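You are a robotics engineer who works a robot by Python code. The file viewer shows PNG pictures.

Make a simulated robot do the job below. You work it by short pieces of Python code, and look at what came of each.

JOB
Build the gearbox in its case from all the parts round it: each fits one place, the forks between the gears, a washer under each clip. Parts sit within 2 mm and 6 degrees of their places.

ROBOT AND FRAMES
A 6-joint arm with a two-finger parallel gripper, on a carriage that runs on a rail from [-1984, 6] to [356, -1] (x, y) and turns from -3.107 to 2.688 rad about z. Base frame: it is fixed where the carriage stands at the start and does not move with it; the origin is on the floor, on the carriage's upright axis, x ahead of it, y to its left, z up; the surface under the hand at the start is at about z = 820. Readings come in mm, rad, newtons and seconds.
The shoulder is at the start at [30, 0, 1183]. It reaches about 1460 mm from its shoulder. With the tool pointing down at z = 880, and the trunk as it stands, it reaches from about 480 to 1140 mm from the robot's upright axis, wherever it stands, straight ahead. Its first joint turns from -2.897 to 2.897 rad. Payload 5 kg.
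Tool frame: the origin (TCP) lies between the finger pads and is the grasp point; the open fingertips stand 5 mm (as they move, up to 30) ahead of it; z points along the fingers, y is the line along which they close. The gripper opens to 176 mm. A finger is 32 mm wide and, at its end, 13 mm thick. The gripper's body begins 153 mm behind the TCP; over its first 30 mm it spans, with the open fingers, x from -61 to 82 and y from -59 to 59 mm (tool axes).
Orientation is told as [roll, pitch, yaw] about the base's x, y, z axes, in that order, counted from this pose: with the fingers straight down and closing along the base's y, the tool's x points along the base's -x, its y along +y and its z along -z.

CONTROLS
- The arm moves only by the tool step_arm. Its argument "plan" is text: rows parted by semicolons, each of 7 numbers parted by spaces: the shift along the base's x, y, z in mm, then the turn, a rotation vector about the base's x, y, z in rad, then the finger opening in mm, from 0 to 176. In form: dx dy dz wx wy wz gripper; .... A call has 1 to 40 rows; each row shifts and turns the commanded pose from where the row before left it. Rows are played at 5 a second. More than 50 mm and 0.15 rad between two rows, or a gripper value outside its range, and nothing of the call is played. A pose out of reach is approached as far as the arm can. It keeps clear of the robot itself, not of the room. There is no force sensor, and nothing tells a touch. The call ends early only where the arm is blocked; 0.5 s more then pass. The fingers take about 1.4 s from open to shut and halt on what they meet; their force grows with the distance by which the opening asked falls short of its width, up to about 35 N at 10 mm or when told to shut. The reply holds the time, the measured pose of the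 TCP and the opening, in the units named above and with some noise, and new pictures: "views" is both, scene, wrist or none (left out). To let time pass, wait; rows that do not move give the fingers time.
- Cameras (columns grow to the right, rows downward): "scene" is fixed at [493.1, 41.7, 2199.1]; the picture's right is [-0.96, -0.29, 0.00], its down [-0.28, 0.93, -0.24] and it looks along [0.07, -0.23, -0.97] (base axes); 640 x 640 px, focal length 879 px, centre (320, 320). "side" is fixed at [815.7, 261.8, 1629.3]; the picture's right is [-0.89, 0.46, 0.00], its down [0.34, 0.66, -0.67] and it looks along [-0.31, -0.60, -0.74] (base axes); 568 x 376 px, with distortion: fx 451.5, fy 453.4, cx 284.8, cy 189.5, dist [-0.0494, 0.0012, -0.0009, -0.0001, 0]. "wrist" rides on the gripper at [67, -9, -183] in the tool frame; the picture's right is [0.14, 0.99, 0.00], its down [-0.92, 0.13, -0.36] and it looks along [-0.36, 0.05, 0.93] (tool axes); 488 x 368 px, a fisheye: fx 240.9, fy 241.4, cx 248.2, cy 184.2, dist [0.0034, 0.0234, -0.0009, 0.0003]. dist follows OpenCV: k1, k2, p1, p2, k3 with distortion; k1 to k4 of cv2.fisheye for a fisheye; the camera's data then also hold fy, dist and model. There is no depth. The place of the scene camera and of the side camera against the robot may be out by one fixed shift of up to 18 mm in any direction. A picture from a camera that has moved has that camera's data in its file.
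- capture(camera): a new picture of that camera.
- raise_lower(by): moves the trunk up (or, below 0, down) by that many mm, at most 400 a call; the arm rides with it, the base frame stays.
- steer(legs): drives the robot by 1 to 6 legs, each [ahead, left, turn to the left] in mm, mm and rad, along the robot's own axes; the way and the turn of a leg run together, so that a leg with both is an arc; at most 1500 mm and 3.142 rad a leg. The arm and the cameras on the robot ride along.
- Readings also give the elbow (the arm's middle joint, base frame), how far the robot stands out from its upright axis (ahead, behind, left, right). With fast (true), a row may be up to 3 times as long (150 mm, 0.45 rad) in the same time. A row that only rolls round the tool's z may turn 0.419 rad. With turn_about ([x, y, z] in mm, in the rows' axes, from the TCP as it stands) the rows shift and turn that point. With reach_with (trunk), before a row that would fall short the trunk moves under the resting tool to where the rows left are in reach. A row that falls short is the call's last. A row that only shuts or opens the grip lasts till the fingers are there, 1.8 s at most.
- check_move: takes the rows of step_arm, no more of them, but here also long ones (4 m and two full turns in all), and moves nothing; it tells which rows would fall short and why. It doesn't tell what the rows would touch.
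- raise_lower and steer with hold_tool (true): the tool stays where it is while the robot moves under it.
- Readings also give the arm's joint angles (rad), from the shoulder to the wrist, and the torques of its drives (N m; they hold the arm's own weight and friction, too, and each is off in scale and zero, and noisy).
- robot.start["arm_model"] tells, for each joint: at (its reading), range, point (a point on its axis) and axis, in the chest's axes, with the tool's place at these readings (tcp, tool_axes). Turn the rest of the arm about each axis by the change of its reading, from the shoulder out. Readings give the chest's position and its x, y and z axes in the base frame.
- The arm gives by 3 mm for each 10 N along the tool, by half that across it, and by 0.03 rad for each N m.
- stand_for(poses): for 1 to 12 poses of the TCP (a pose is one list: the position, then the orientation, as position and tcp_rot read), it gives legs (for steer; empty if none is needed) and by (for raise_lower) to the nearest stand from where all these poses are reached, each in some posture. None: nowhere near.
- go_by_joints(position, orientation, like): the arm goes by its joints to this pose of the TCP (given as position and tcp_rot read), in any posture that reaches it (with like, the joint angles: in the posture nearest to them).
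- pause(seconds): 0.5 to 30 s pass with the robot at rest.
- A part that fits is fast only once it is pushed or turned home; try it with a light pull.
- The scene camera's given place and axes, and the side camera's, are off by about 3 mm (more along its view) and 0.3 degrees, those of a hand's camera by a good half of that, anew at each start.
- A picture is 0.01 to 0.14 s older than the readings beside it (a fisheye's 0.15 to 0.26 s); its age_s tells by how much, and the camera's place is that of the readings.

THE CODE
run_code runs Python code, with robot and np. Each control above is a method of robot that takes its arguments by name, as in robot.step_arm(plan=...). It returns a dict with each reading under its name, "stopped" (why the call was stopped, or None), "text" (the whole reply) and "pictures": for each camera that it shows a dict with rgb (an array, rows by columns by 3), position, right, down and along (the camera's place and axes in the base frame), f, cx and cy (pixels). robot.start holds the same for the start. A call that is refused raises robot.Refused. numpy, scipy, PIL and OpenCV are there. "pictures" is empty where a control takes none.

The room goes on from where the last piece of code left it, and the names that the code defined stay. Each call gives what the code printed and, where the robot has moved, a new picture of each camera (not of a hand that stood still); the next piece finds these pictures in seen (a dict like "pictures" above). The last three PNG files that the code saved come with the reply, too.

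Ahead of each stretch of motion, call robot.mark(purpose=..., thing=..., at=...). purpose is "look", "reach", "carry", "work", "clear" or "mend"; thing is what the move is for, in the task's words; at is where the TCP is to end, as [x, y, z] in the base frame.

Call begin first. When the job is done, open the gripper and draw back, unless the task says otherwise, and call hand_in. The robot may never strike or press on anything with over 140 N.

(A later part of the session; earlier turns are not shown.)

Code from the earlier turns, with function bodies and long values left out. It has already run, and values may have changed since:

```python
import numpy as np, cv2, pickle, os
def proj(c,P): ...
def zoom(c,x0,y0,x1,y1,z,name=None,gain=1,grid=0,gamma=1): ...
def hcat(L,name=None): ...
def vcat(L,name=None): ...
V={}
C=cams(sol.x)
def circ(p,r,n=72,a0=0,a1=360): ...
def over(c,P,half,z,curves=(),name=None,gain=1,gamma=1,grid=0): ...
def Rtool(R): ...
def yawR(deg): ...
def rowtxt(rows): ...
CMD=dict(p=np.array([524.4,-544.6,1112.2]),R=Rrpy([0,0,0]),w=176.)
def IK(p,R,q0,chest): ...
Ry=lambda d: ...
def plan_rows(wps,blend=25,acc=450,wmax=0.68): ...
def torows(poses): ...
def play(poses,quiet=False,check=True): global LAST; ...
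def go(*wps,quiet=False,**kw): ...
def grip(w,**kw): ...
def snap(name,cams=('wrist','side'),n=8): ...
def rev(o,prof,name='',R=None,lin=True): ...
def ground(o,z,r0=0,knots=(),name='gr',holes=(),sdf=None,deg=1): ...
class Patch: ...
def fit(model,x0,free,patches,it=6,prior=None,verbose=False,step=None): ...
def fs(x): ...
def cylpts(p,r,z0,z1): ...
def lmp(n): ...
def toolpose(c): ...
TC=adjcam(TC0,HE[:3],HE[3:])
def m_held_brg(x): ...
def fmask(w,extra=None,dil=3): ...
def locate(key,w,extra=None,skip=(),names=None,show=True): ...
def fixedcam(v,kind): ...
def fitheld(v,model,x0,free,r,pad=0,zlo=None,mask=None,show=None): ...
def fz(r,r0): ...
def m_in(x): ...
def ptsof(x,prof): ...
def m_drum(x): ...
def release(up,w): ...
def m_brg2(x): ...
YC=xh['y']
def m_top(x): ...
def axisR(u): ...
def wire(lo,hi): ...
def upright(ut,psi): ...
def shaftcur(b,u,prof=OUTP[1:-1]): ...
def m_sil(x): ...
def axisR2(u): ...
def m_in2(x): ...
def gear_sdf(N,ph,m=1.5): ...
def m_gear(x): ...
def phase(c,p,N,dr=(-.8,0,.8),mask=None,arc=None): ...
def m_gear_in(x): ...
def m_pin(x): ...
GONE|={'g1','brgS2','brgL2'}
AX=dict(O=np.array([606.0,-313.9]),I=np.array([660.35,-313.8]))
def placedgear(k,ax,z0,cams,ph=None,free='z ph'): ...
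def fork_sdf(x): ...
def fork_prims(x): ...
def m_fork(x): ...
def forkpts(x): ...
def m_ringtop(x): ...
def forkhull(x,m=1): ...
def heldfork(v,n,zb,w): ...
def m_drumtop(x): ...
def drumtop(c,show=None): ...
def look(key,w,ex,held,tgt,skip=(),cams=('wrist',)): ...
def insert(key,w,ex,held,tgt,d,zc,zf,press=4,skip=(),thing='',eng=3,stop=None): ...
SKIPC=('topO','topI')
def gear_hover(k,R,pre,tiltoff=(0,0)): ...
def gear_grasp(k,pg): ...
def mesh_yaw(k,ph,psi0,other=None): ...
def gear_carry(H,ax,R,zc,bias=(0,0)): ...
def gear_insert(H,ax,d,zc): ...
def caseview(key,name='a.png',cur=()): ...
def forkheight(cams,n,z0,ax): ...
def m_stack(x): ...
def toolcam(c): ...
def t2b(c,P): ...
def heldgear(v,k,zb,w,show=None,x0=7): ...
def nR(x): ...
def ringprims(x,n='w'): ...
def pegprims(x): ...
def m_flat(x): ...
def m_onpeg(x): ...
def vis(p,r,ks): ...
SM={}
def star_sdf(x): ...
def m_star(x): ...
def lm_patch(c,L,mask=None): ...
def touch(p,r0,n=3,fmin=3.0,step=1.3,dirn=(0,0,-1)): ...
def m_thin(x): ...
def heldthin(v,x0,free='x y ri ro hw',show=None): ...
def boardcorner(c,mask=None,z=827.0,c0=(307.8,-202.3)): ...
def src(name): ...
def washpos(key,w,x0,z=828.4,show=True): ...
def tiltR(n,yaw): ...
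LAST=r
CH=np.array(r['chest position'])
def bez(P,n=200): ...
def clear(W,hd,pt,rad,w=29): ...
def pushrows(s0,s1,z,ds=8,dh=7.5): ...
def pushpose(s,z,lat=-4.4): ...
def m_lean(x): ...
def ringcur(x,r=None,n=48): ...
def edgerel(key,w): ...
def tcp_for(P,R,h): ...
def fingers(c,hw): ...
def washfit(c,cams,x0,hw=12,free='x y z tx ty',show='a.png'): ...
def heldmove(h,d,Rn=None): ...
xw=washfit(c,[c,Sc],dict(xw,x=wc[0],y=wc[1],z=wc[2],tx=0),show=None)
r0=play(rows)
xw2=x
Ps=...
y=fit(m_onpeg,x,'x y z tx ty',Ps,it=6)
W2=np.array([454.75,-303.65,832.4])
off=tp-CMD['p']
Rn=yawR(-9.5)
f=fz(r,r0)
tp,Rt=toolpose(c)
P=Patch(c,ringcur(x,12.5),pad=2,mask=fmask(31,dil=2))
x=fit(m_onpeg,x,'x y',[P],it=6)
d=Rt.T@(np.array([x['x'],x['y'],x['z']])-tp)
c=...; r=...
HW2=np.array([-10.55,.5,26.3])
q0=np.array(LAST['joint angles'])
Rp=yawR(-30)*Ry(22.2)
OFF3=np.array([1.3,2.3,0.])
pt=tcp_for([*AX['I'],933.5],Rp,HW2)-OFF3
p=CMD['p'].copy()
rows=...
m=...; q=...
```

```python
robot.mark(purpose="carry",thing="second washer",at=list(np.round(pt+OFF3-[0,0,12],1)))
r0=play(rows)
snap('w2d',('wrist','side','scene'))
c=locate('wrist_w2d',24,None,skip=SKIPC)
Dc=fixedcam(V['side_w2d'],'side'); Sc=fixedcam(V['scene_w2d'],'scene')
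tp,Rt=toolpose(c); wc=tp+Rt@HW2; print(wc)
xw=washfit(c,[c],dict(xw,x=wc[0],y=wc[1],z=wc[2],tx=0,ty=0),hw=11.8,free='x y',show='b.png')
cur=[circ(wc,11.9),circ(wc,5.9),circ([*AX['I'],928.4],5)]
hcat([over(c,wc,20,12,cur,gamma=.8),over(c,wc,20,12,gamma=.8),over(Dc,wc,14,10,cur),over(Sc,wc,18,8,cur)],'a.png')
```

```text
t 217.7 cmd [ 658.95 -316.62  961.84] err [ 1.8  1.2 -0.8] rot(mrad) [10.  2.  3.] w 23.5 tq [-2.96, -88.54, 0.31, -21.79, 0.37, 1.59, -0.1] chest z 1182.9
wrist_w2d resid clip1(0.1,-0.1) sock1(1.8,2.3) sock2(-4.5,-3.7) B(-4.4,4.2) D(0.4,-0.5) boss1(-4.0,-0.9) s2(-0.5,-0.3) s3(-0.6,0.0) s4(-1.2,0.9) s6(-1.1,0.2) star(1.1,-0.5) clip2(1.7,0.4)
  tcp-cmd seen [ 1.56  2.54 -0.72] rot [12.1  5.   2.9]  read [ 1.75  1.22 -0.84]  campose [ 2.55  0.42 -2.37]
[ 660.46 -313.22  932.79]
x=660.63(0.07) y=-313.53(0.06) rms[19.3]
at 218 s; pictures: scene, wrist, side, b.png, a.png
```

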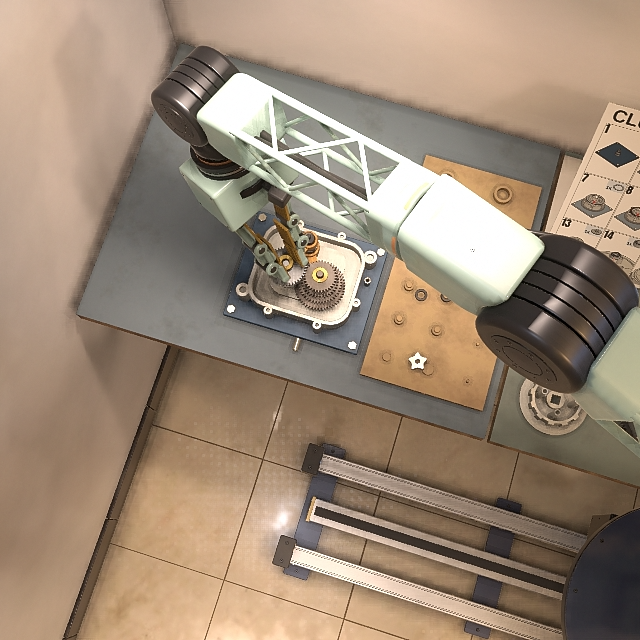

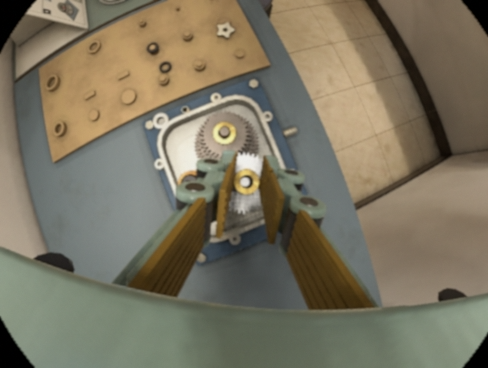

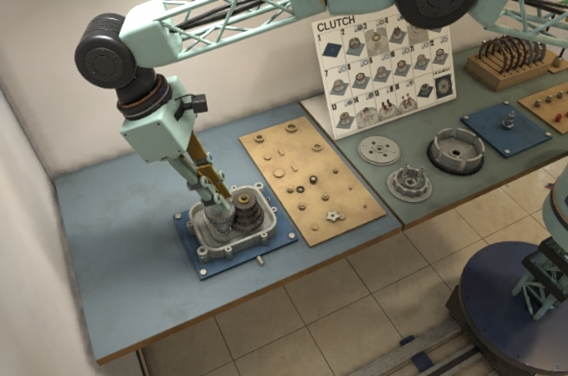

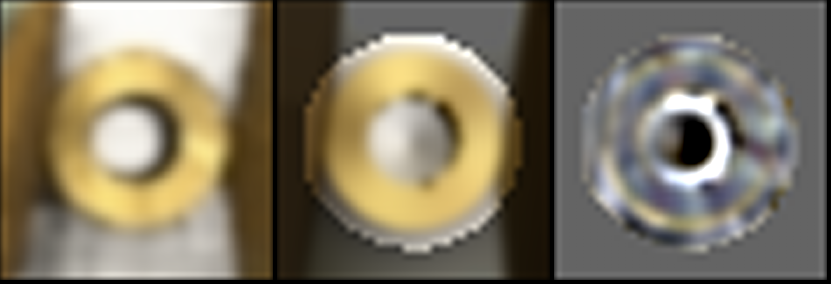

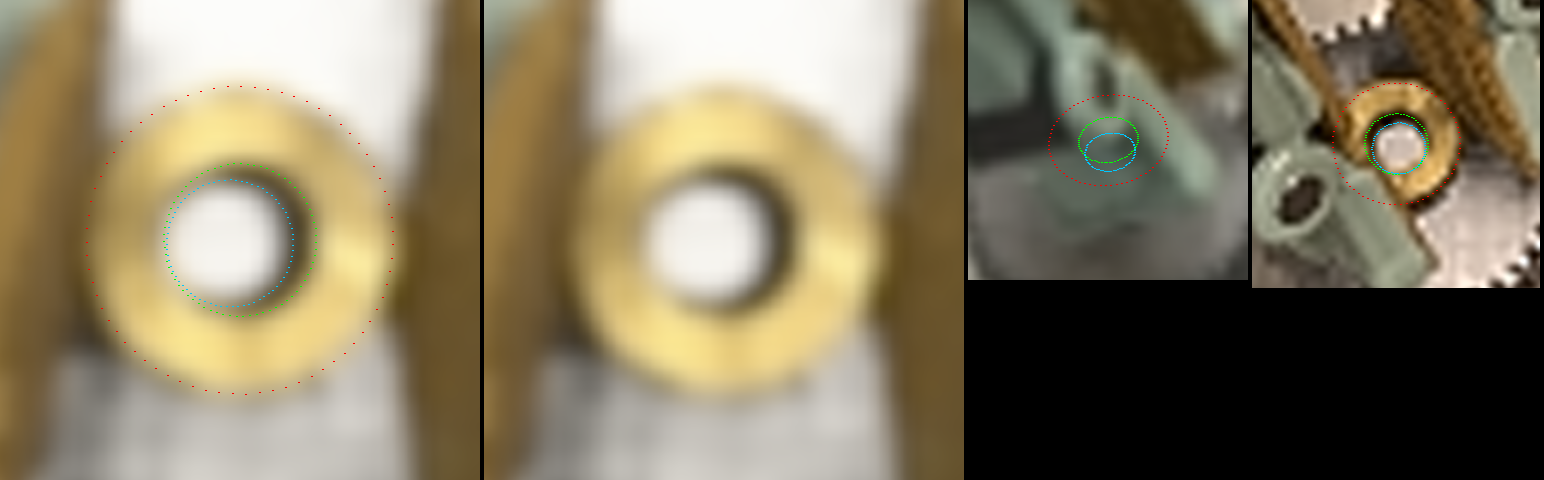

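```python
def ringover(c,x0,ax,hw,ztop=928.4,rt=4.7,show='b.png',free='x y sx sy rt ri'):
    F=fingers(c,hw)
    def mod(x): return ringprims(x)+F+rev([x['sx'],x['sy'],ztop],[(0,0),(x['rt'],0)],'top')+ground([x['x'],x['y']],ztop-9,0,[(7,2)],deg=1)
    x=dict(x0,sx=ax[0],sy=ax[1],rt=rt)
    for k in range(2):
        P=Patch(c,ringcur(x,x['ro']),pad=2); x=fit(mod,x,free,[P],it=6)
    print(fs(x),'ring-shaft',np.round([x['x']-x['sx'],x['y']-x['sy']],2))
    if show: P.show(9).save(show)
    return x
xo=ringover(c,xw,AX['I'],11.8); xo2=ringover(Sc,xw,AX['I'],11.8,show=None) if False else None
```

```text
x=660.41(0.05) y=-312.94(0.07) sx=660.03(0.07) sy=-314.21(0.08) rt=4.61(0.05) ri=6.00(0.08) rms[12.2] ring-shaft [0.38 1.27]
at 218 s; pictures: b.png
```

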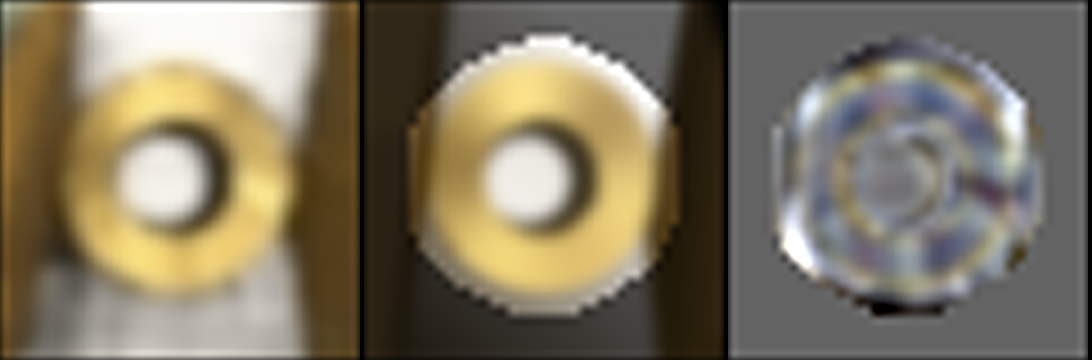

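```python
p=CMD['p'].copy()
r0=go(dict(p=p+[-.35,-1.15,-1.7],v=14),quiet=True)
snap('w2e',('wrist',))
c=locate('wrist_w2e',24,None,skip=SKIPC+('sock1','sock2','B','boss1'))
tp,Rt=toolpose(c); wc=tp+Rt@HW2; print(wc)
xo=ringover(c,dict(xo,x=wc[0],y=wc[1],z=wc[2]),AX['I'],11.8)
d=np.array([xo['x']-xo['sx'],xo['y']-xo['sy']])
if np.hypot(*d)<1.1:
    p=CMD['p'].copy()
    r=go(dict(p=p+[-d[0],-d[1],-.5],v=12,b=.3),dict(p=p+[-d[0],-d[1],-4.8],v=14),quiet=True); print('force',fz(r,r0),r['position'])
    snap('w2f',('wrist','scene')); c=locate('wrist_w2f',24,None,skip=SKIPC+('sock1','sock2','B','boss1')); Sc=fixedcam(V['scene_w2f'],'scene')
    tp,Rt=toolpose(c); wc=tp+Rt@HW2; print(wc)
    cur=[circ(wc,11.9),circ(wc,5.9),circ([*AX['I'],928.4],5)]
    hcat([over(c,wc,20,12,cur,gamma=.8),over(c,wc,20,12,gamma=.8),over(Sc,wc,18,13,cur)],'a.png')
```

```text
wrist_w2e resid clip1(0.0,-0.0) D(-0.3,-0.1) s2(-0.0,0.2) s3(0.1,-0.0) s4(-0.4,0.2) s6(-0.3,-0.1) star(0.3,-0.2) clip2(0.1,0.2)
  tcp-cmd seen [ 1.33  3.13 -1.45] rot [9.4 0.3 2.2]  read [0.6  1.37 0.46]  campose [ 0.83  2.44 -2.29]
[ 660.02 -313.86  930.36]
x=660.01(0.06) y=-313.59(0.07) sx=659.78(0.08) sy=-313.98(0.10) rt=4.80(0.10) ri=5.71(0.10) rms[14.4] ring-shaft [0.22 0.39]
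force -3.3012932304775613 [661.3, -316.3, 955.0]
wrist_w2f resid clip1(-0.9,-0.1) D(-0.2,-0.0) s2(-0.0,0.8) s3(0.3,-0.3) s4(-0.2,-0.3) s6(-1.4,0.4) star(0.6,-0.1) clip2(0.5,0.4)
  tcp-cmd seen [ 1.1   2.72 -1.76] rot [12.3  0.5  2.6]  read [ 2.93  1.85 -0.34]  campose [ 0.59  3.3  -2.93]
[ 659.56 -314.56  925.25]
at 219 s; pictures: scene, wrist, side, b.png, a.png
```

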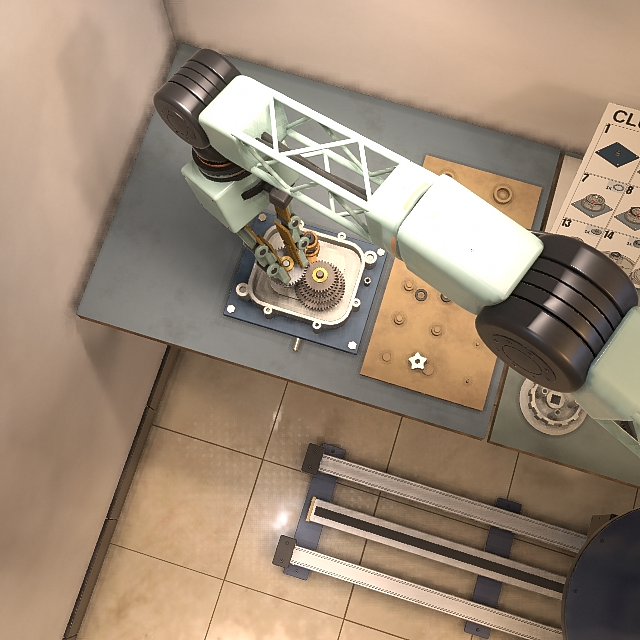

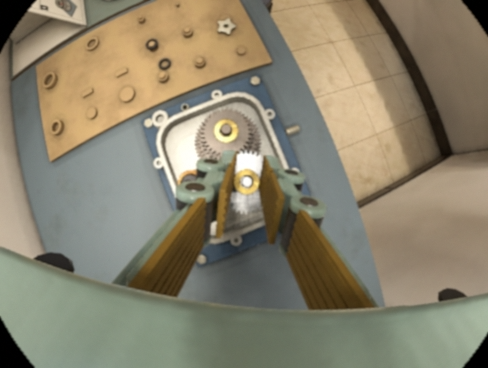

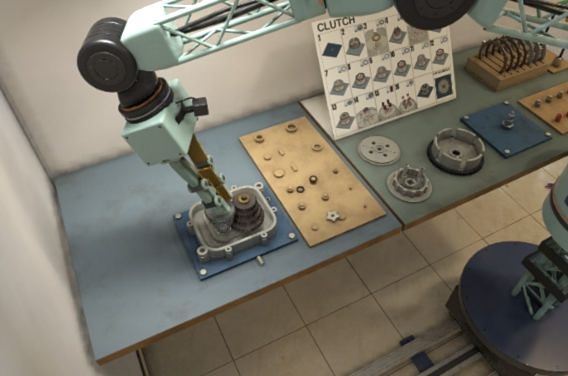

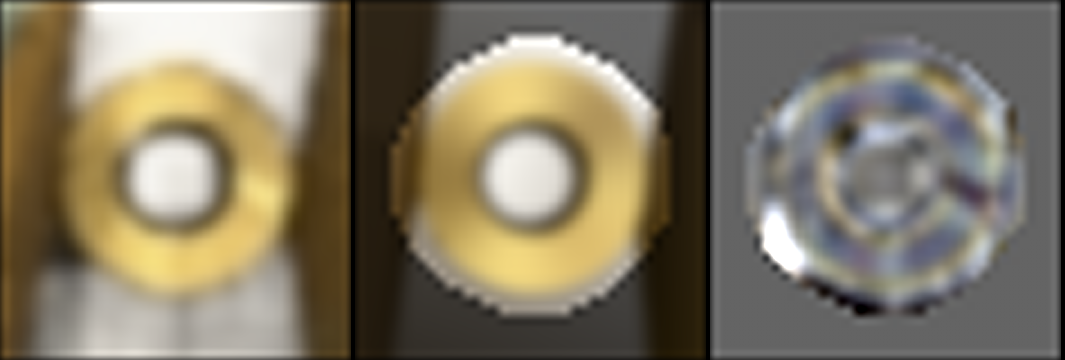

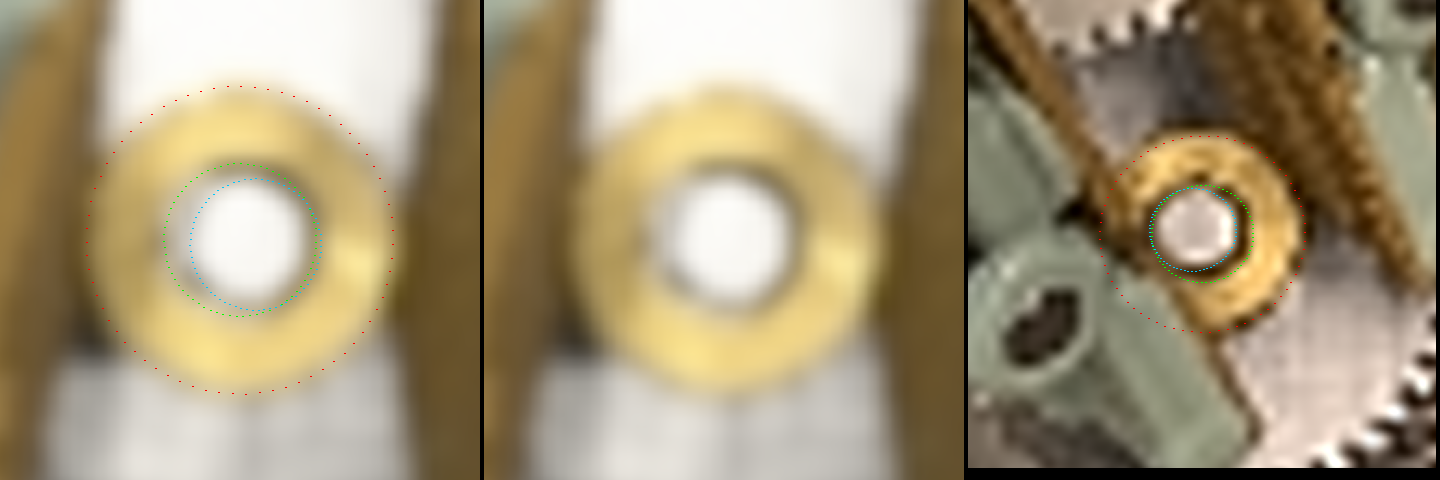

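```python
p=CMD['p'].copy()
r=go(dict(p=p+[.3,.3,-3.8],v=16),quiet=True); print('force',fz(r,r0),r['position'])
robot.mark(purpose="clear",thing="second washer",at=list(np.round(CMD['p']+[0,0,25],1)))
release(0,30)
C2=lmp('clip2'); OFFB=np.array([1.0,2.8,-1.5])
pg=tcp_for(C2,yawR(-10),np.array([0,.6,25.7]))-OFFB; ph=pg+[0,0,15]
p=CMD['p'].copy()
rows=plan_rows([dict(p=p+[0,0,26],v=90,b=12),dict(p=[530,-338,972],R=yawR(-18)*Ry(9),v=260,b=50),dict(p=ph+[0,0,22],R=yawR(-10.3),v=240,b=15),dict(p=ph,v=80)])
robot.mark(purpose="reach",thing="first clip",at=list(np.round(pg+OFFB,1)))
r0=play(rows)
snap('c2a',('wrist','side','scene'))
c=locate('wrist_c2a',30,None,skip=SKIPC+('clip2',))
Dc=fixedcam(V['side_c2a'],'side'); Sc=fixedcam(V['scene_c2a'],'scene')
hcat([over(c,C2,24,14,[],gain=1.5,gamma=.7),over(Dc,[633,-314,920],26,8,[circ([*AX[k],920.5],11.9) for k in 'OI'],gamma=.8),over(Sc,[633,-314,920],34,6,[circ([*AX[k],920.5],11.9) for k in 'OI'])],'a.png')
x=dict(SM['clip2']); m=fmask(30,dil=2)
for k in range(2):
    P=Patch(c,np.r_[ringcur(x,10.5),cylpts([x['px'],x['py']],8.5,827,836)],pad=2,mask=m); x=fit(m_onpeg,x,'x y ri ro px py pr2',[P],it=6)
print(fs(x)); P.show(9,gamma=.7).save('b.png'); xc2=x
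tp,Rt=toolpose(c); print('in tool',Rt.T@(np.array([x['x'],x['y'],x['z']])-tp),tp)
```

```text
force -2.8429604244733095 [660.9, -315.7, 950.1]
t 223.2 cmd [ 408.91 -366.52  881.4 ] err [1.  0.3 1.6] rot(mrad) [6. 1. 8.] w 30.5 tq [-2.29, -65.69, 2.17, -14.13, 0.02, 0.48, -0.1] chest z 1183.6
wrist_c2a resid sock1(0.0,-0.1) sock2(-0.2,-0.1) B(0.2,0.0) boss1(-0.4,-0.0) star(0.1,0.0)
  tcp-cmd seen [-0.6   1.07  0.24] rot [7.  3.  7.4]  read [0.99 0.32 1.6 ]  campose [-0.07  0.89  0.4 ]
x=410.00(0.07) y=-363.33(0.07) ri=6.03(0.15) ro=10.08(0.06) px=409.54(0.18) py=-362.93(0.11) pr2=4.67(0.11) rms[3.0]
in tool [-1.48  2.11 42.45] [ 408.31 -365.45  881.65]
at 223 s; pictures: scene, wrist, side, a.png, b.png
```

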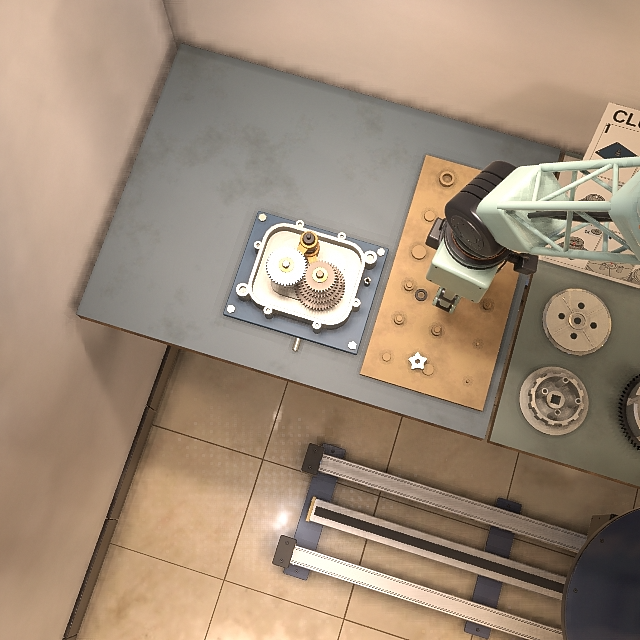

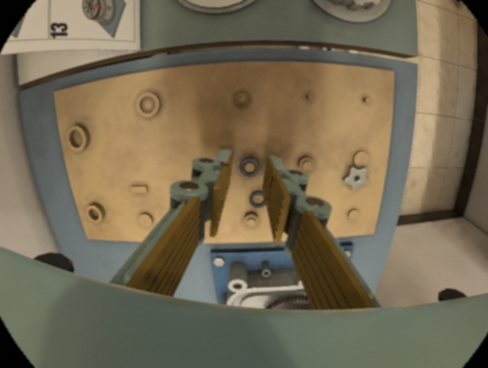

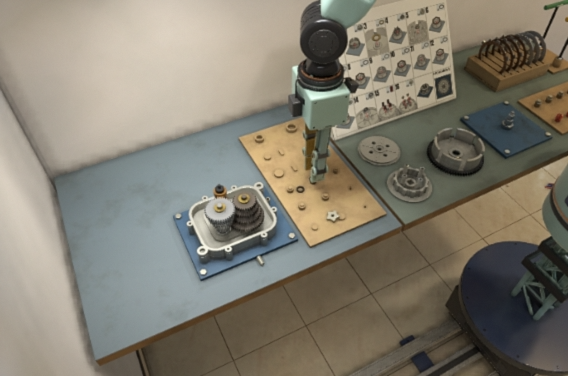

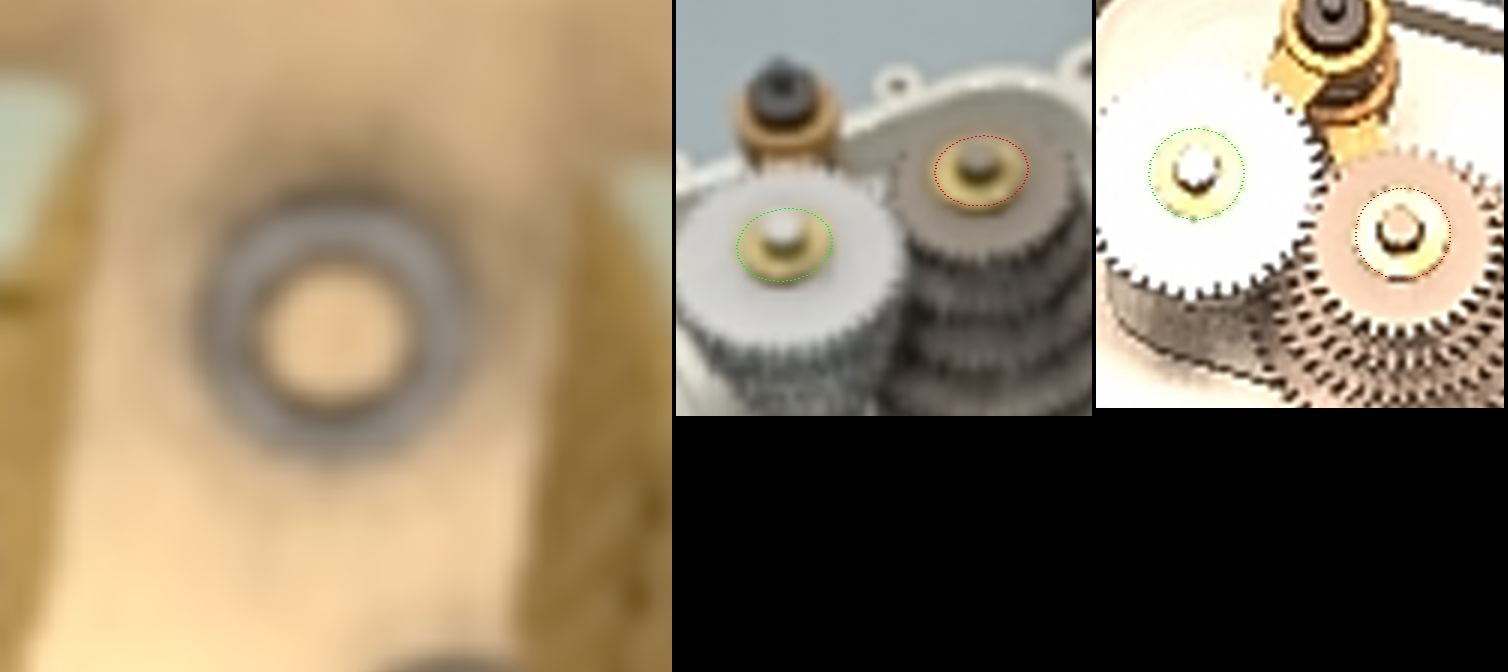

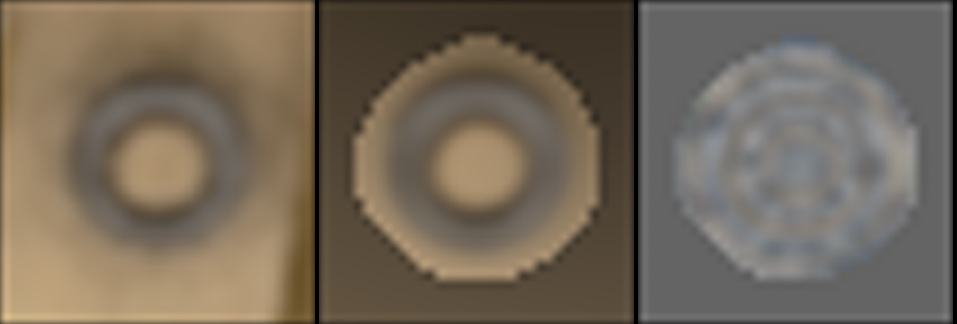

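```python
C2=np.array([xc2['x'],xc2['y'],839.2]); off=tp-CMD['p']
pt=tcp_for(C2,yawR(-9.9),np.array([0,.6,25.7]))-off; print(pt-CMD['p'])
r=go(dict(p=pt+[0,0,7],w=27,v=45,b=3),dict(p=pt,v=22),quiet=True); f=fz(r,r0); print('f',f,r['position'])
snap('c2b',('wrist',)); c=locate('wrist_c2b',27,None,skip=SKIPC+('clip2',))
tp,Rt=toolpose(c); x=dict(xc2)
P=Patch(c,ringcur(x,10.5),pad=2,mask=fmask(27,dil=2)); x=fit(m_onpeg,x,'x y px py',[P],it=6); print(fs(x))
d=Rt.T@(np.array([x['x'],x['y'],x['z']])-tp); print('in tool',d)
if f<3.5 and abs(d[0])<4 and abs(d[1]-.6)<1.2 and 24.5<d[2]<26.5:
    r=grip(16); snap('c2c',('wrist',)); c=locate('wrist_c2c',20,None,skip=SKIPC+('clip2',))
over(c,C2,26,12,[ringcur(x)],'a.png',gain=1.4)
```

```text
[  1.59   1.53 -16.75]
f -0.1802005959383554 [412.4, -363.1, 864.9]
wrist_c2b resid sock1(0.2,-0.2) sock2(-0.1,-0.1) B(-0.8,0.5) boss1(-0.3,-0.2) star(0.2,-0.0)
  tcp-cmd seen [ 0.5   1.77 -0.32] rot [4.8 3.6 7. ]  read [1.9  1.9  0.24]  campose [ 2.   -0.01 -0.74]
x=410.04(0.06) y=-363.19(0.07) px=409.70(0.11) py=-363.08(0.12) rms[2.9]
in tool [ 0.84 -0.24 25.13]
t 225.2 cmd [ 410.5  -365.    864.66] err [1.9 1.7 0.4] rot(mrad) [6. 1. 7.] w 19.5 tq [-3.68, -66.3, -1.07, -12.72, -0.21, 0.16, -0.04] chest z 1183.6
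wrist_c2c resid sock1(0.0,-0.1) sock2(-0.2,-0.3) B(0.2,-0.0) boss1(-0.4,-0.1) star(0.1,0.0)
  tcp-cmd seen [ 0.98  1.82 -1.17] rot [5.2 4.7 6.6]  read [1.9  1.7  0.44]  campose [ 1.94 -0.07 -0.53]
at 225 s; pictures: scene, wrist, side, a.png
```

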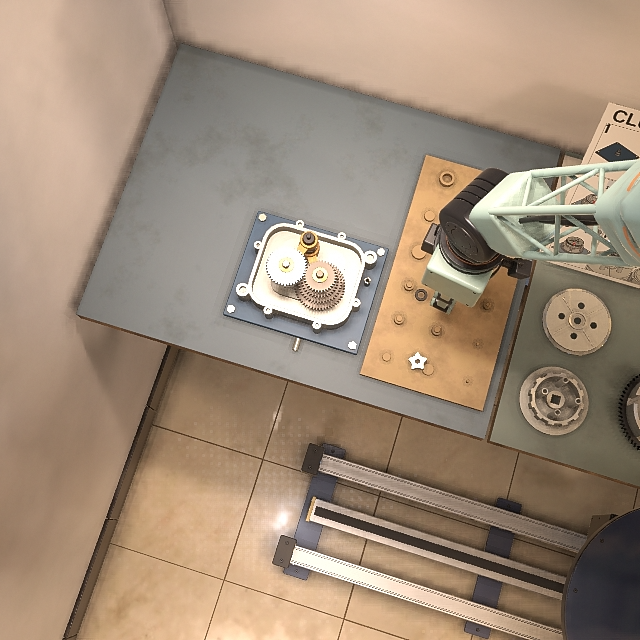

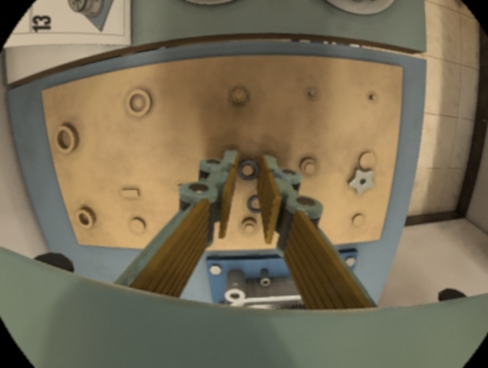

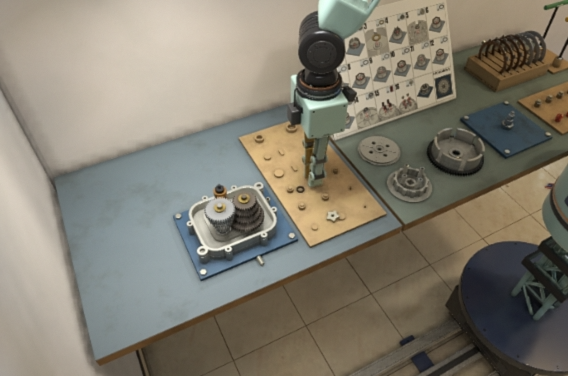

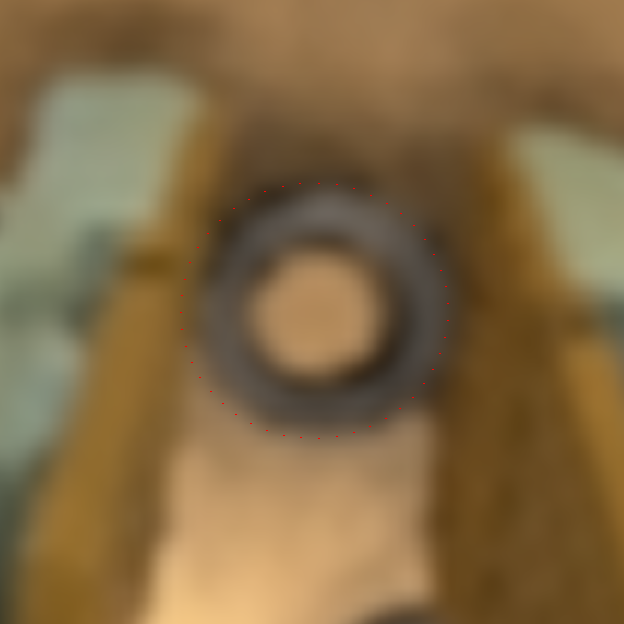

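```python
GONE.add('clip2'); HC=np.array([.9,.6,24.9]); OFF3=np.array([1.2,2.3,-.8])
Rp=yawR(-10.3); pt=tcp_for([*AX['I'],933.5],Rp,HC)-OFF3; p=CMD['p'].copy()
robot.mark(purpose="carry",thing="first clip",at=list(np.round(pt+OFF3-[0,0,9],1)))
r0=go(dict(p=p+[0,.3,26],v=70,b=12),dict(p=[535,-340,pt[2]+20],v=260,b=50),dict(p=pt+[0,0,16],v=240,b=10),dict(p=pt,v=50))
snap('c2d',('wrist','scene'))
c=locate('wrist_c2d',20,None,skip=SKIPC); Sc=fixedcam(V['scene_c2d'],'scene')
tp,Rt=toolpose(c); wc=tp+Rt@HC; print(wc)
xc=dict(x=wc[0],y=wc[1],z=wc[2],h=2.0,ri=6.0,ro=9.9,tx=0,ty=0)
xo=ringover(c,xc,AX['I'],9.8,free='x y sx sy ri')
cur=[circ(wc,9.9),circ(wc,6),circ([*AX['I'],928.4],4.8)]
hcat([over(c,wc,20,12,cur,gamma=.8),over(c,wc,20,12,gamma=.8),over(Sc,wc,18,13,cur)],'a.png')
```

```text
t 228.1 cmd [ 659.93 -316.85  959.2 ] err [3.2 1.1 0.6] rot(mrad) [7. 3. 8.] w 19.5 tq [-1.55, -79.07, 0.19, -22.11, -0.07, 0.21, -0.09] chest z 1183.6
wrist_c2d resid sock1(0.5,0.6) B(-0.4,-0.1) D(0.1,-0.1) boss1(0.2,0.0) s1(-0.2,0.0) s2(-0.1,-0.3) s3(0.2,-0.1) s4(-0.4,0.1)
  tcp-cmd seen [2.2  1.64 0.45] rot [6.3 6.1 5.6]  read [3.17 1.05 0.6 ]  campose [2.8  1.28 0.05]
[ 661.19 -314.31  934.76]
x=660.58(0.04) y=-314.25(0.05) sx=662.68(0.22) sy=-314.22(0.18) ri=4.82(0.11) rms[3.8] ring-shaft [-2.1  -0.03]
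at 228 s; pictures: scene, wrist, side, b.png, a.png
```

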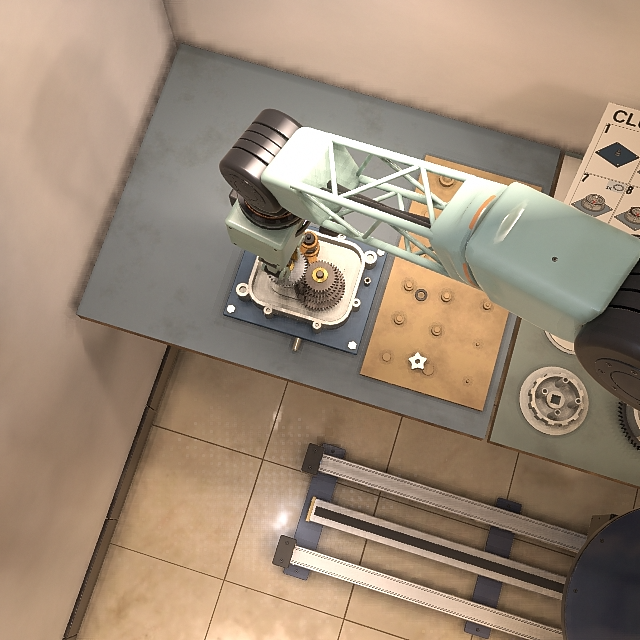

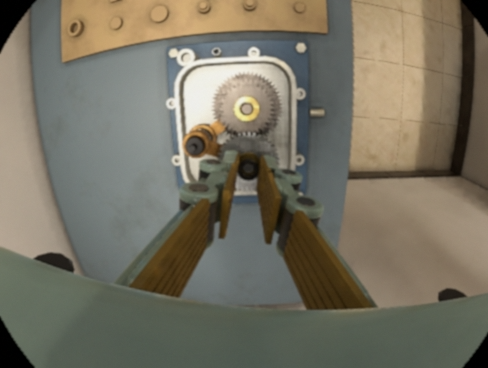

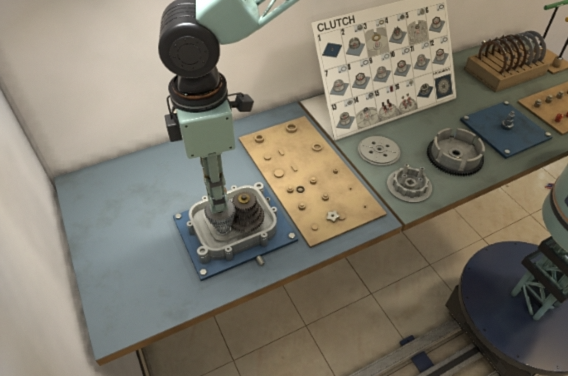

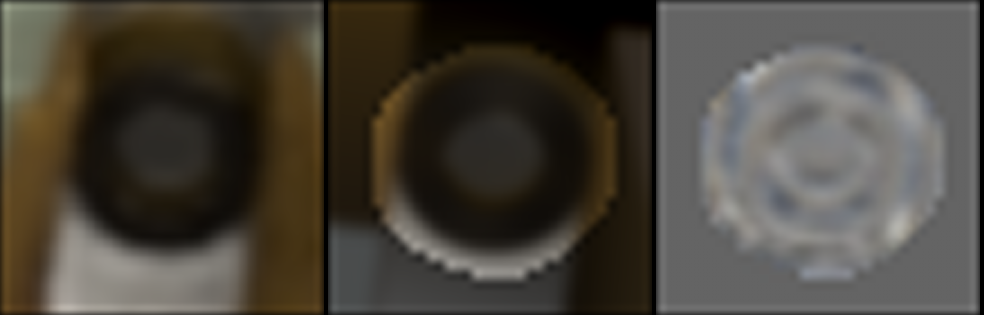

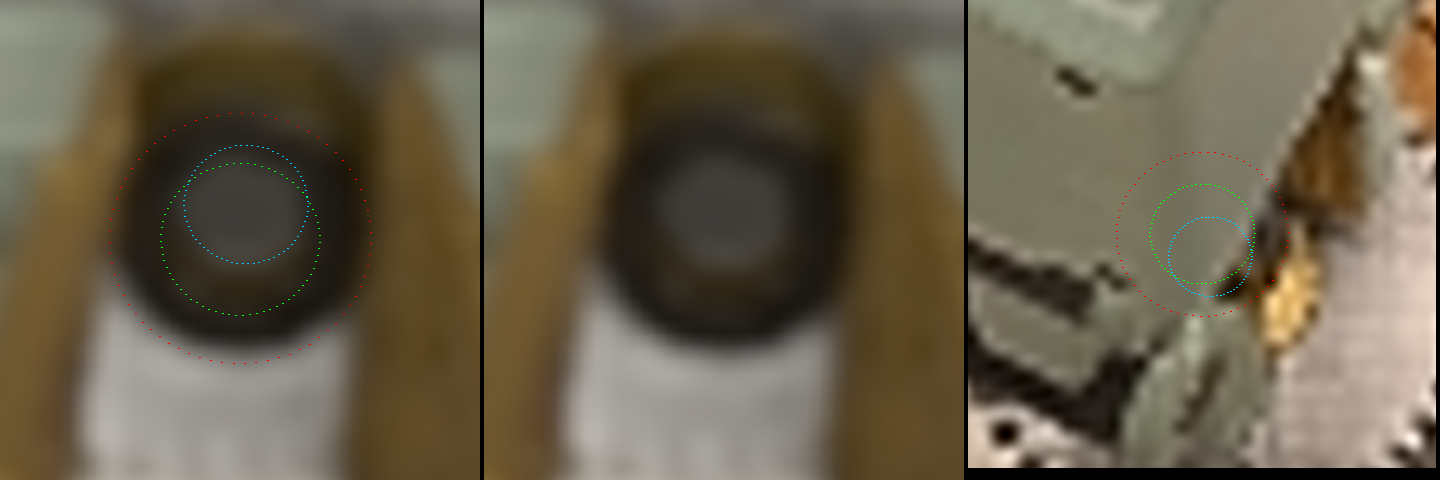

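```python
cc=C['wrist_c2c']; F=fingers(cc,9.8)
mod=lambda x:m_onpeg(x)+F
x=dict(xc2,ro=9.9)
for k in range(2):
    P=Patch(cc,ringcur(x,10.5),pad=2); x=fit(mod,x,'x y px py ri',[P],it=6)
tpc,Rtc=toolpose(cc); print(fs(x),'in tool',Rtc.T@(np.array([x['x'],x['y'],x['z']])-tpc))
F=fingers(c,9.8)
def mod2(x): return ringprims(x)+F+rev([x['sx'],x['sy'],928.4],[(0,0),(4.8,0),(4.8,-8)],'top')+rev([x['wx'],x['wy'],920.3],[(6,0),(11.9,0)],'wa')+ground([x['x'],x['y']],915,0,[],deg=1)
y=dict(xc,sx=AX['I'][0],sy=AX['I'][1],wx=AX['I'][0],wy=AX['I'][1])
for k in range(2):
    P2=Patch(c,np.r_[ringcur(y,10.5),circ([*AX['I'],920.3],12)],pad=2); y=fit(mod2,y,'x y sx sy wx wy',[P2],it=6)
print(fs(y),'in tool',Rt.T@(np.array([y['x'],y['y'],y['z']])-tp))
vcat([P.show(9,gamma=.7),P2.show(9,gamma=.6)],'a.png')
u=proj(TC,HC); hcat([zoom(V[k],u[0]-18,u[1]-18,u[0]+18,u[1]+18,13,gamma=.5,grid=5) for k in('wrist_c2c','wrist_c2d')],'b.png')
```

```text
x=410.31(0.06) y=-362.10(0.08) px=409.50(0.07) py=-362.85(0.07) ri=5.87(0.09) rms[2.9] in tool [ 1.2   0.75 24.3 ]
x=660.59(0.04) y=-314.33(0.05) sx=661.83(0.40) sy=-314.38(0.16) wx=659.79(0.12) wy=-314.08(0.13) rms[5.0] in tool [ 1.49  0.47 24.9 ]
at 228 s; pictures: a.png, b.png
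```

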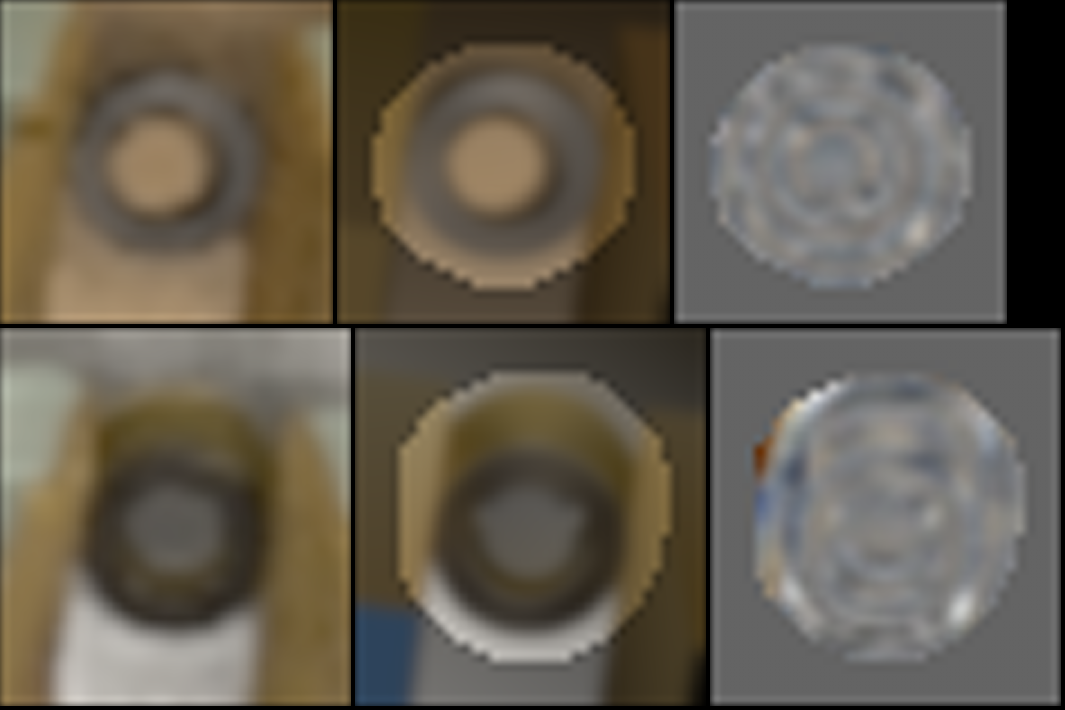

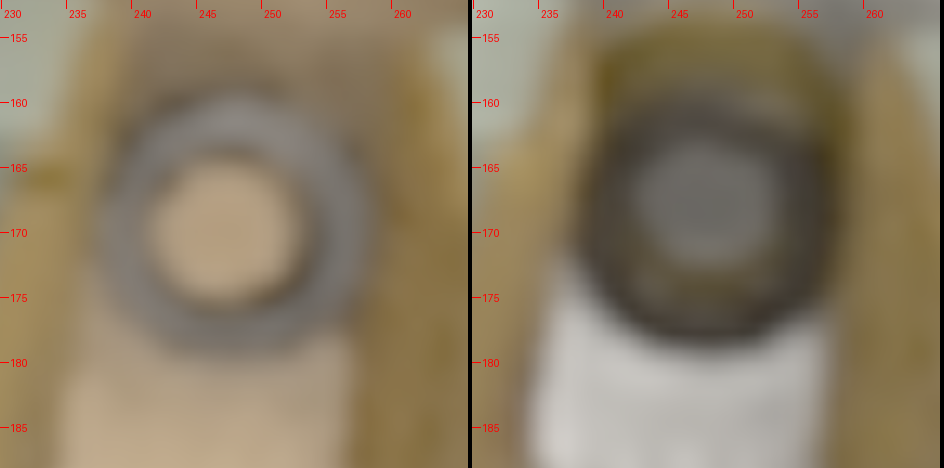

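```python
HC=np.array([1.2,.65,24.6]); wc=tp+Rt@HC; d=wc[:2]-AX['I']; print(wc,d)
p=CMD['p'].copy()
r0=go(dict(p=p+[-d[0],-d[1],931.6-wc[2]],v=18),quiet=True)
snap('c2e',('wrist',)); c=locate('wrist_c2e',20,None,skip=SKIPC)
tp,Rt=toolpose(c); wc=tp+Rt@HC; d=wc[:2]-AX['I']; print(wc,d)
I1=over(c,wc,18,13,[circ(wc,9.9),circ(wc,6),circ([*AX['I'],928.4],4.8)],gamma=.5); L=[I1,over(c,wc,18,13,gamma=.5)]
if np.hypot(*d)<1.0:
    p=CMD['p'].copy()
    r=go(dict(p=p+[-d[0],-d[1],-.5],v=12,b=.3),dict(p=p+[-d[0],-d[1],926.8-wc[2]],v=14),quiet=True); print('force',fz(r,r0),r['position'])
    snap('c2f',('wrist',)); c=locate('wrist_c2f',20,None,skip=SKIPC)
    tp,Rt=toolpose(c); wc=tp+Rt@HC; print(wc); L.append(over(c,wc,18,13,gamma=.5))
hcat(L,'a.png')
```

```text
[ 660.9  -314.21  935.06] [ 0.55 -0.41]
wrist_c2e resid sock1(0.3,0.6) B(0.4,-0.0) D(-0.1,0.0) boss1(-0.0,0.1) s1(0.0,-0.6) s2(-0.2,-1.2) s3(-0.3,0.1) s4(-0.3,0.2)
  tcp-cmd seen [ 1.75  0.98 -1.1 ] rot [5.1 4.3 5.7]  read [1.53 1.75 0.16]  campose [ 0.51  1.39 -1.17]
[ 659.95 -314.49  930.04] [-0.4  -0.69]
force 0.547109396022384 [663.0, -312.9, 951.2]
wrist_c2f resid sock1(0.6,1.0) B(-0.2,-0.2) D(0.1,-0.7) boss1(0.4,0.1) s1(-0.9,0.5) s2(-0.1,0.2) s3(-0.3,-0.4) s4(-0.1,0.4)
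  tcp-cmd seen [ 1.78  1.2  -1.04] rot [4.5 7.5 4.6]  read [ 3.22  2.86 -1.29]  campose [ 2.29  0.78 -2.04]
[ 660.3  -313.6   926.86]
at 230 s; pictures: scene, wrist, side, a.png
```

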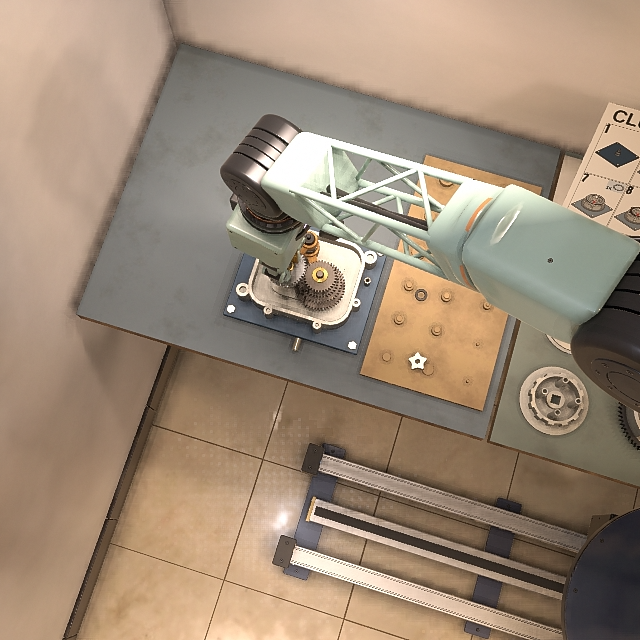

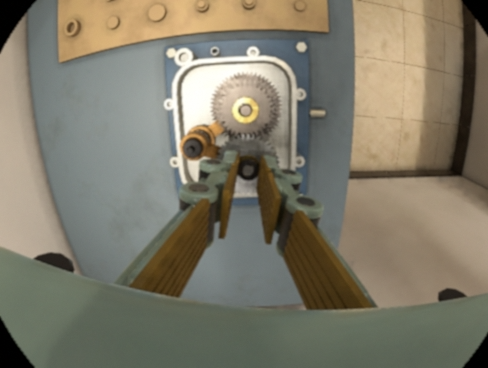

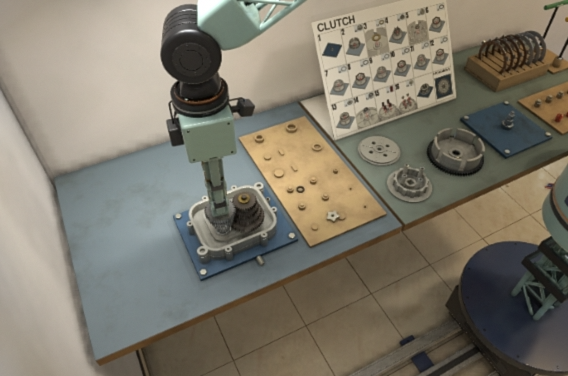

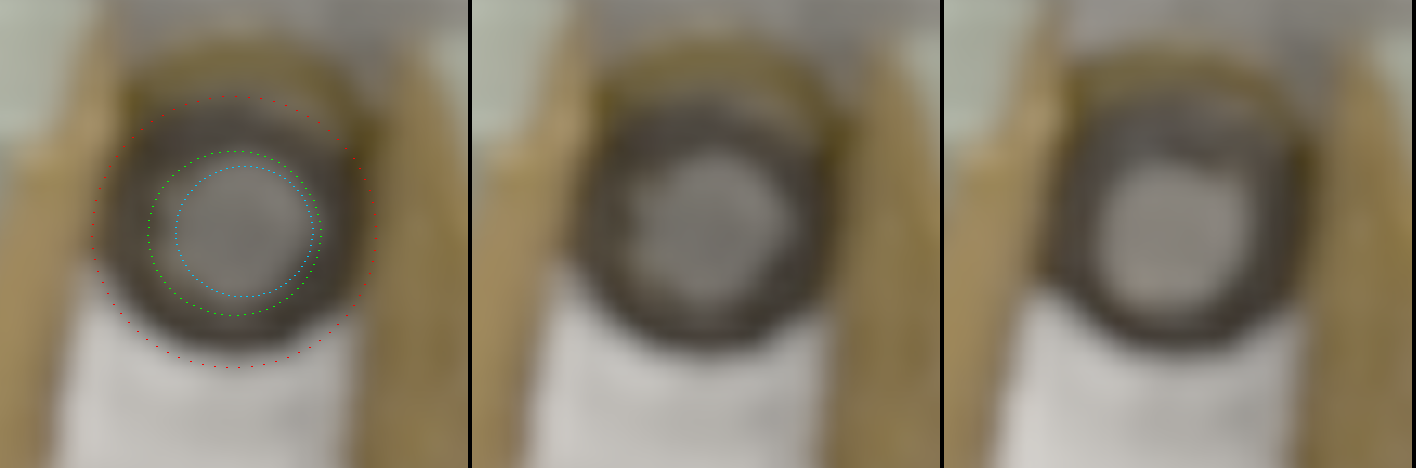

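```python
p=CMD['p'].copy()
r=go(dict(p=p+[0,-.1,-1.3],v=12),quiet=True); print('force',fz(r,r0),r['position'])
robot.mark(purpose="work",thing="first clip",at=[661.5,-314.5,951.5])
release(0,25)
r1=go(dict(p=CMD['p']+[0,0,6.5],v=30),quiet=True)
snap('c2g',('wrist','side')); c=locate('wrist_c2g',25,None,skip=SKIPC)
tp,Rt=toolpose(c); print('tip centre',tp+Rt@[0,YC,29.7],'axis in tool',Rt.T@(np.r_[AX['I'],928.4]-tp))
def stackfit(cams,ax,masks=None,free='x y z',show='a.png',x0=None):
    def mod(x): return ringprims(x)+rev([x['sx'],x['sy'],928.4],[(0,0),(4.8,0),(4.8,-9)],'top')+rev([x['wx'],x['wy'],x['wz']],[(6,0),(11.9,0),(11.9,-1.5)],'wa')+ground([ax[0],ax[1]],915,0,[(11,4)],deg=1)
    y=x0 or dict(x=ax[0],y=ax[1],z=922.3,h=2,ri=5.9,ro=9.9,sx=ax[0],sy=ax[1],wx=ax[0],wy=ax[1],wz=920.3,tx=0,ty=0)
    for k in range(2):
        Ps=[Patch(k_,np.r_[circ([*ax,928.4],6),circ([*ax,920.3],13)],pad=1,mask=masks[i] if masks else None) for i,k_ in enumerate(cams)]; y=fit(mod,y,free,Ps,it=6)
    print(fs(y))
    if show: vcat([P.show(int(300/P.wd),gamma=.7) for P in Ps],show)
    return y
y=stackfit([c],AX['I'],[fmask(25,dil=2)],'x y sx sy wx wy')
```

```text
force 2.1202202370167718 [662.9, -313.9, 949.3]
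wrist_c2g resid sock1(0.0,0.1) B(0.2,-0.3) D(-0.2,0.6) boss1(-0.1,-0.2) s1(0.0,-0.1) s2(-0.1,-0.5) s3(-0.3,0.2) s4(-0.1,0.6)
  tcp-cmd seen [ 1.26  2.78 -2.62] rot [6.1 1.6 5.4]  read [ 1.02  3.26 -1.59]  campose [-0.58  2.41 -1.84]
tip centre [ 661.09 -312.31  925.37] axis in tool [ 0.48 -0.99 26.67]
x=661.32(0.08) y=-314.14(0.09) sx=661.15(0.12) sy=-313.92(0.16) wx=660.90(0.13) wy=-314.15(0.14) rms[7.1]
at 231 s; pictures: scene, wrist, side, a.png
```

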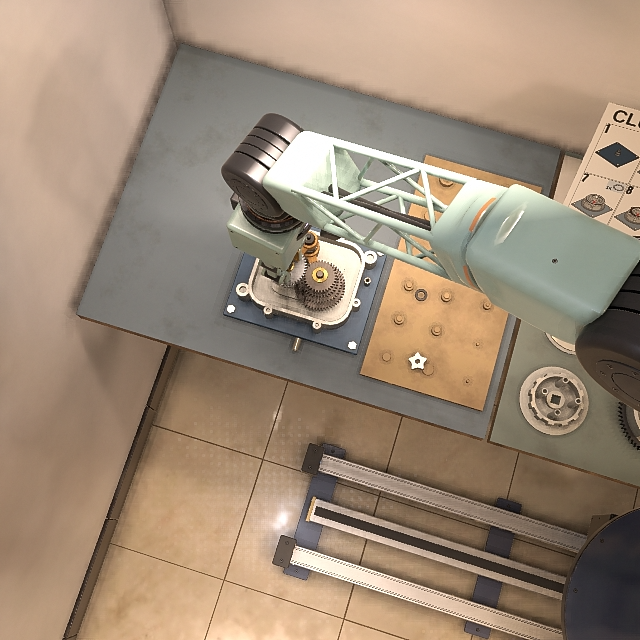

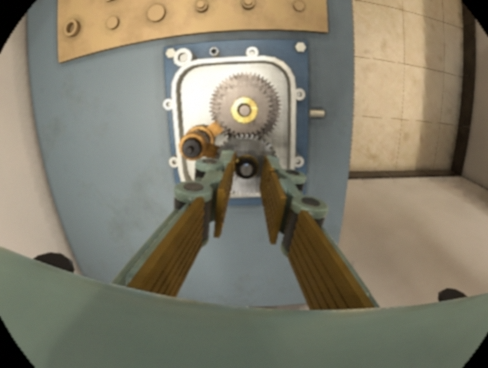

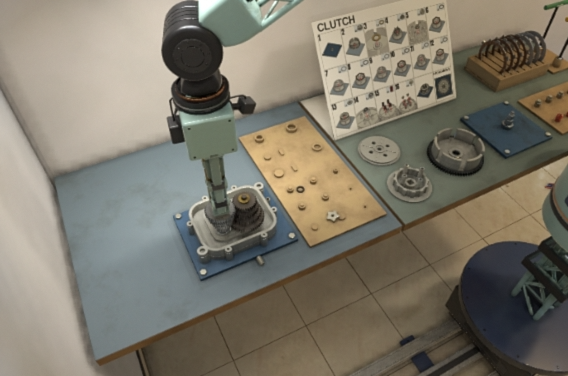

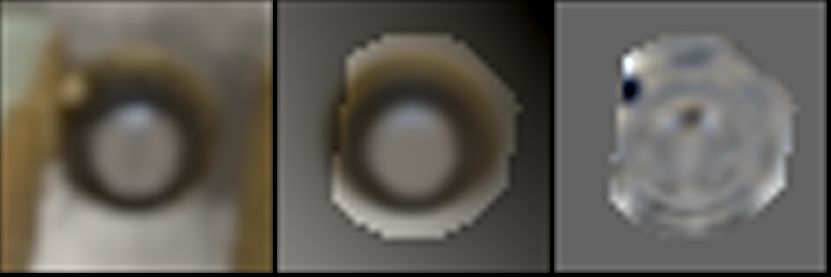

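```python
p=CMD['p'].copy()
r=play([(p+[-.2,-1.3,0],CMD['R'],14.5),(p+[-.2,-1.3,-1],CMD['R'],14.5),(p+[-.2,-1.3,-3.8],CMD['R'],14.5),(p+[-.2,-1.3,-6.5],CMD['R'],14.5)]); print('force',fz(r,r1),fz(r,r0))
snap('c2h',('wrist',)); c=locate('wrist_c2h',14.5,None,skip=SKIPC)
tp,Rt=toolpose(c); print('tip centre',tp+Rt@[0,YC,29.5])
over(c,[*AX['I'],922],24,12,[],'a.png',gamma=.6)
```

```text
t 232.5 cmd [ 659.58 -317.16  951.19] err [2.  1.1 2.7] rot(mrad) [4. 0. 8.] w 14.2 tq [-2.28, -70.75, 0.86, -15.67, -0.06, -0.32, 0.11] chest z 1182.3
force 7.3654525692296895 9.090906176915675
wrist_c2h resid sock1(0.2,0.3) B(-0.0,-0.2) D(-0.1,0.2) boss1(0.0,-0.0) s1(0.1,-0.6) s2(-0.1,0.0) s3(-0.0,0.1) s4(0.0,0.2) s5(-0.3,-0.2)
  tcp-cmd seen [1.36 2.25 2.24] rot [4.7 3.  5.6]  read [2.02 1.06 2.71]  campose [1.1  1.99 2.39]
tip centre [ 660.95 -314.18  923.94]
at 232 s; pictures: scene, wrist, side, a.png
```

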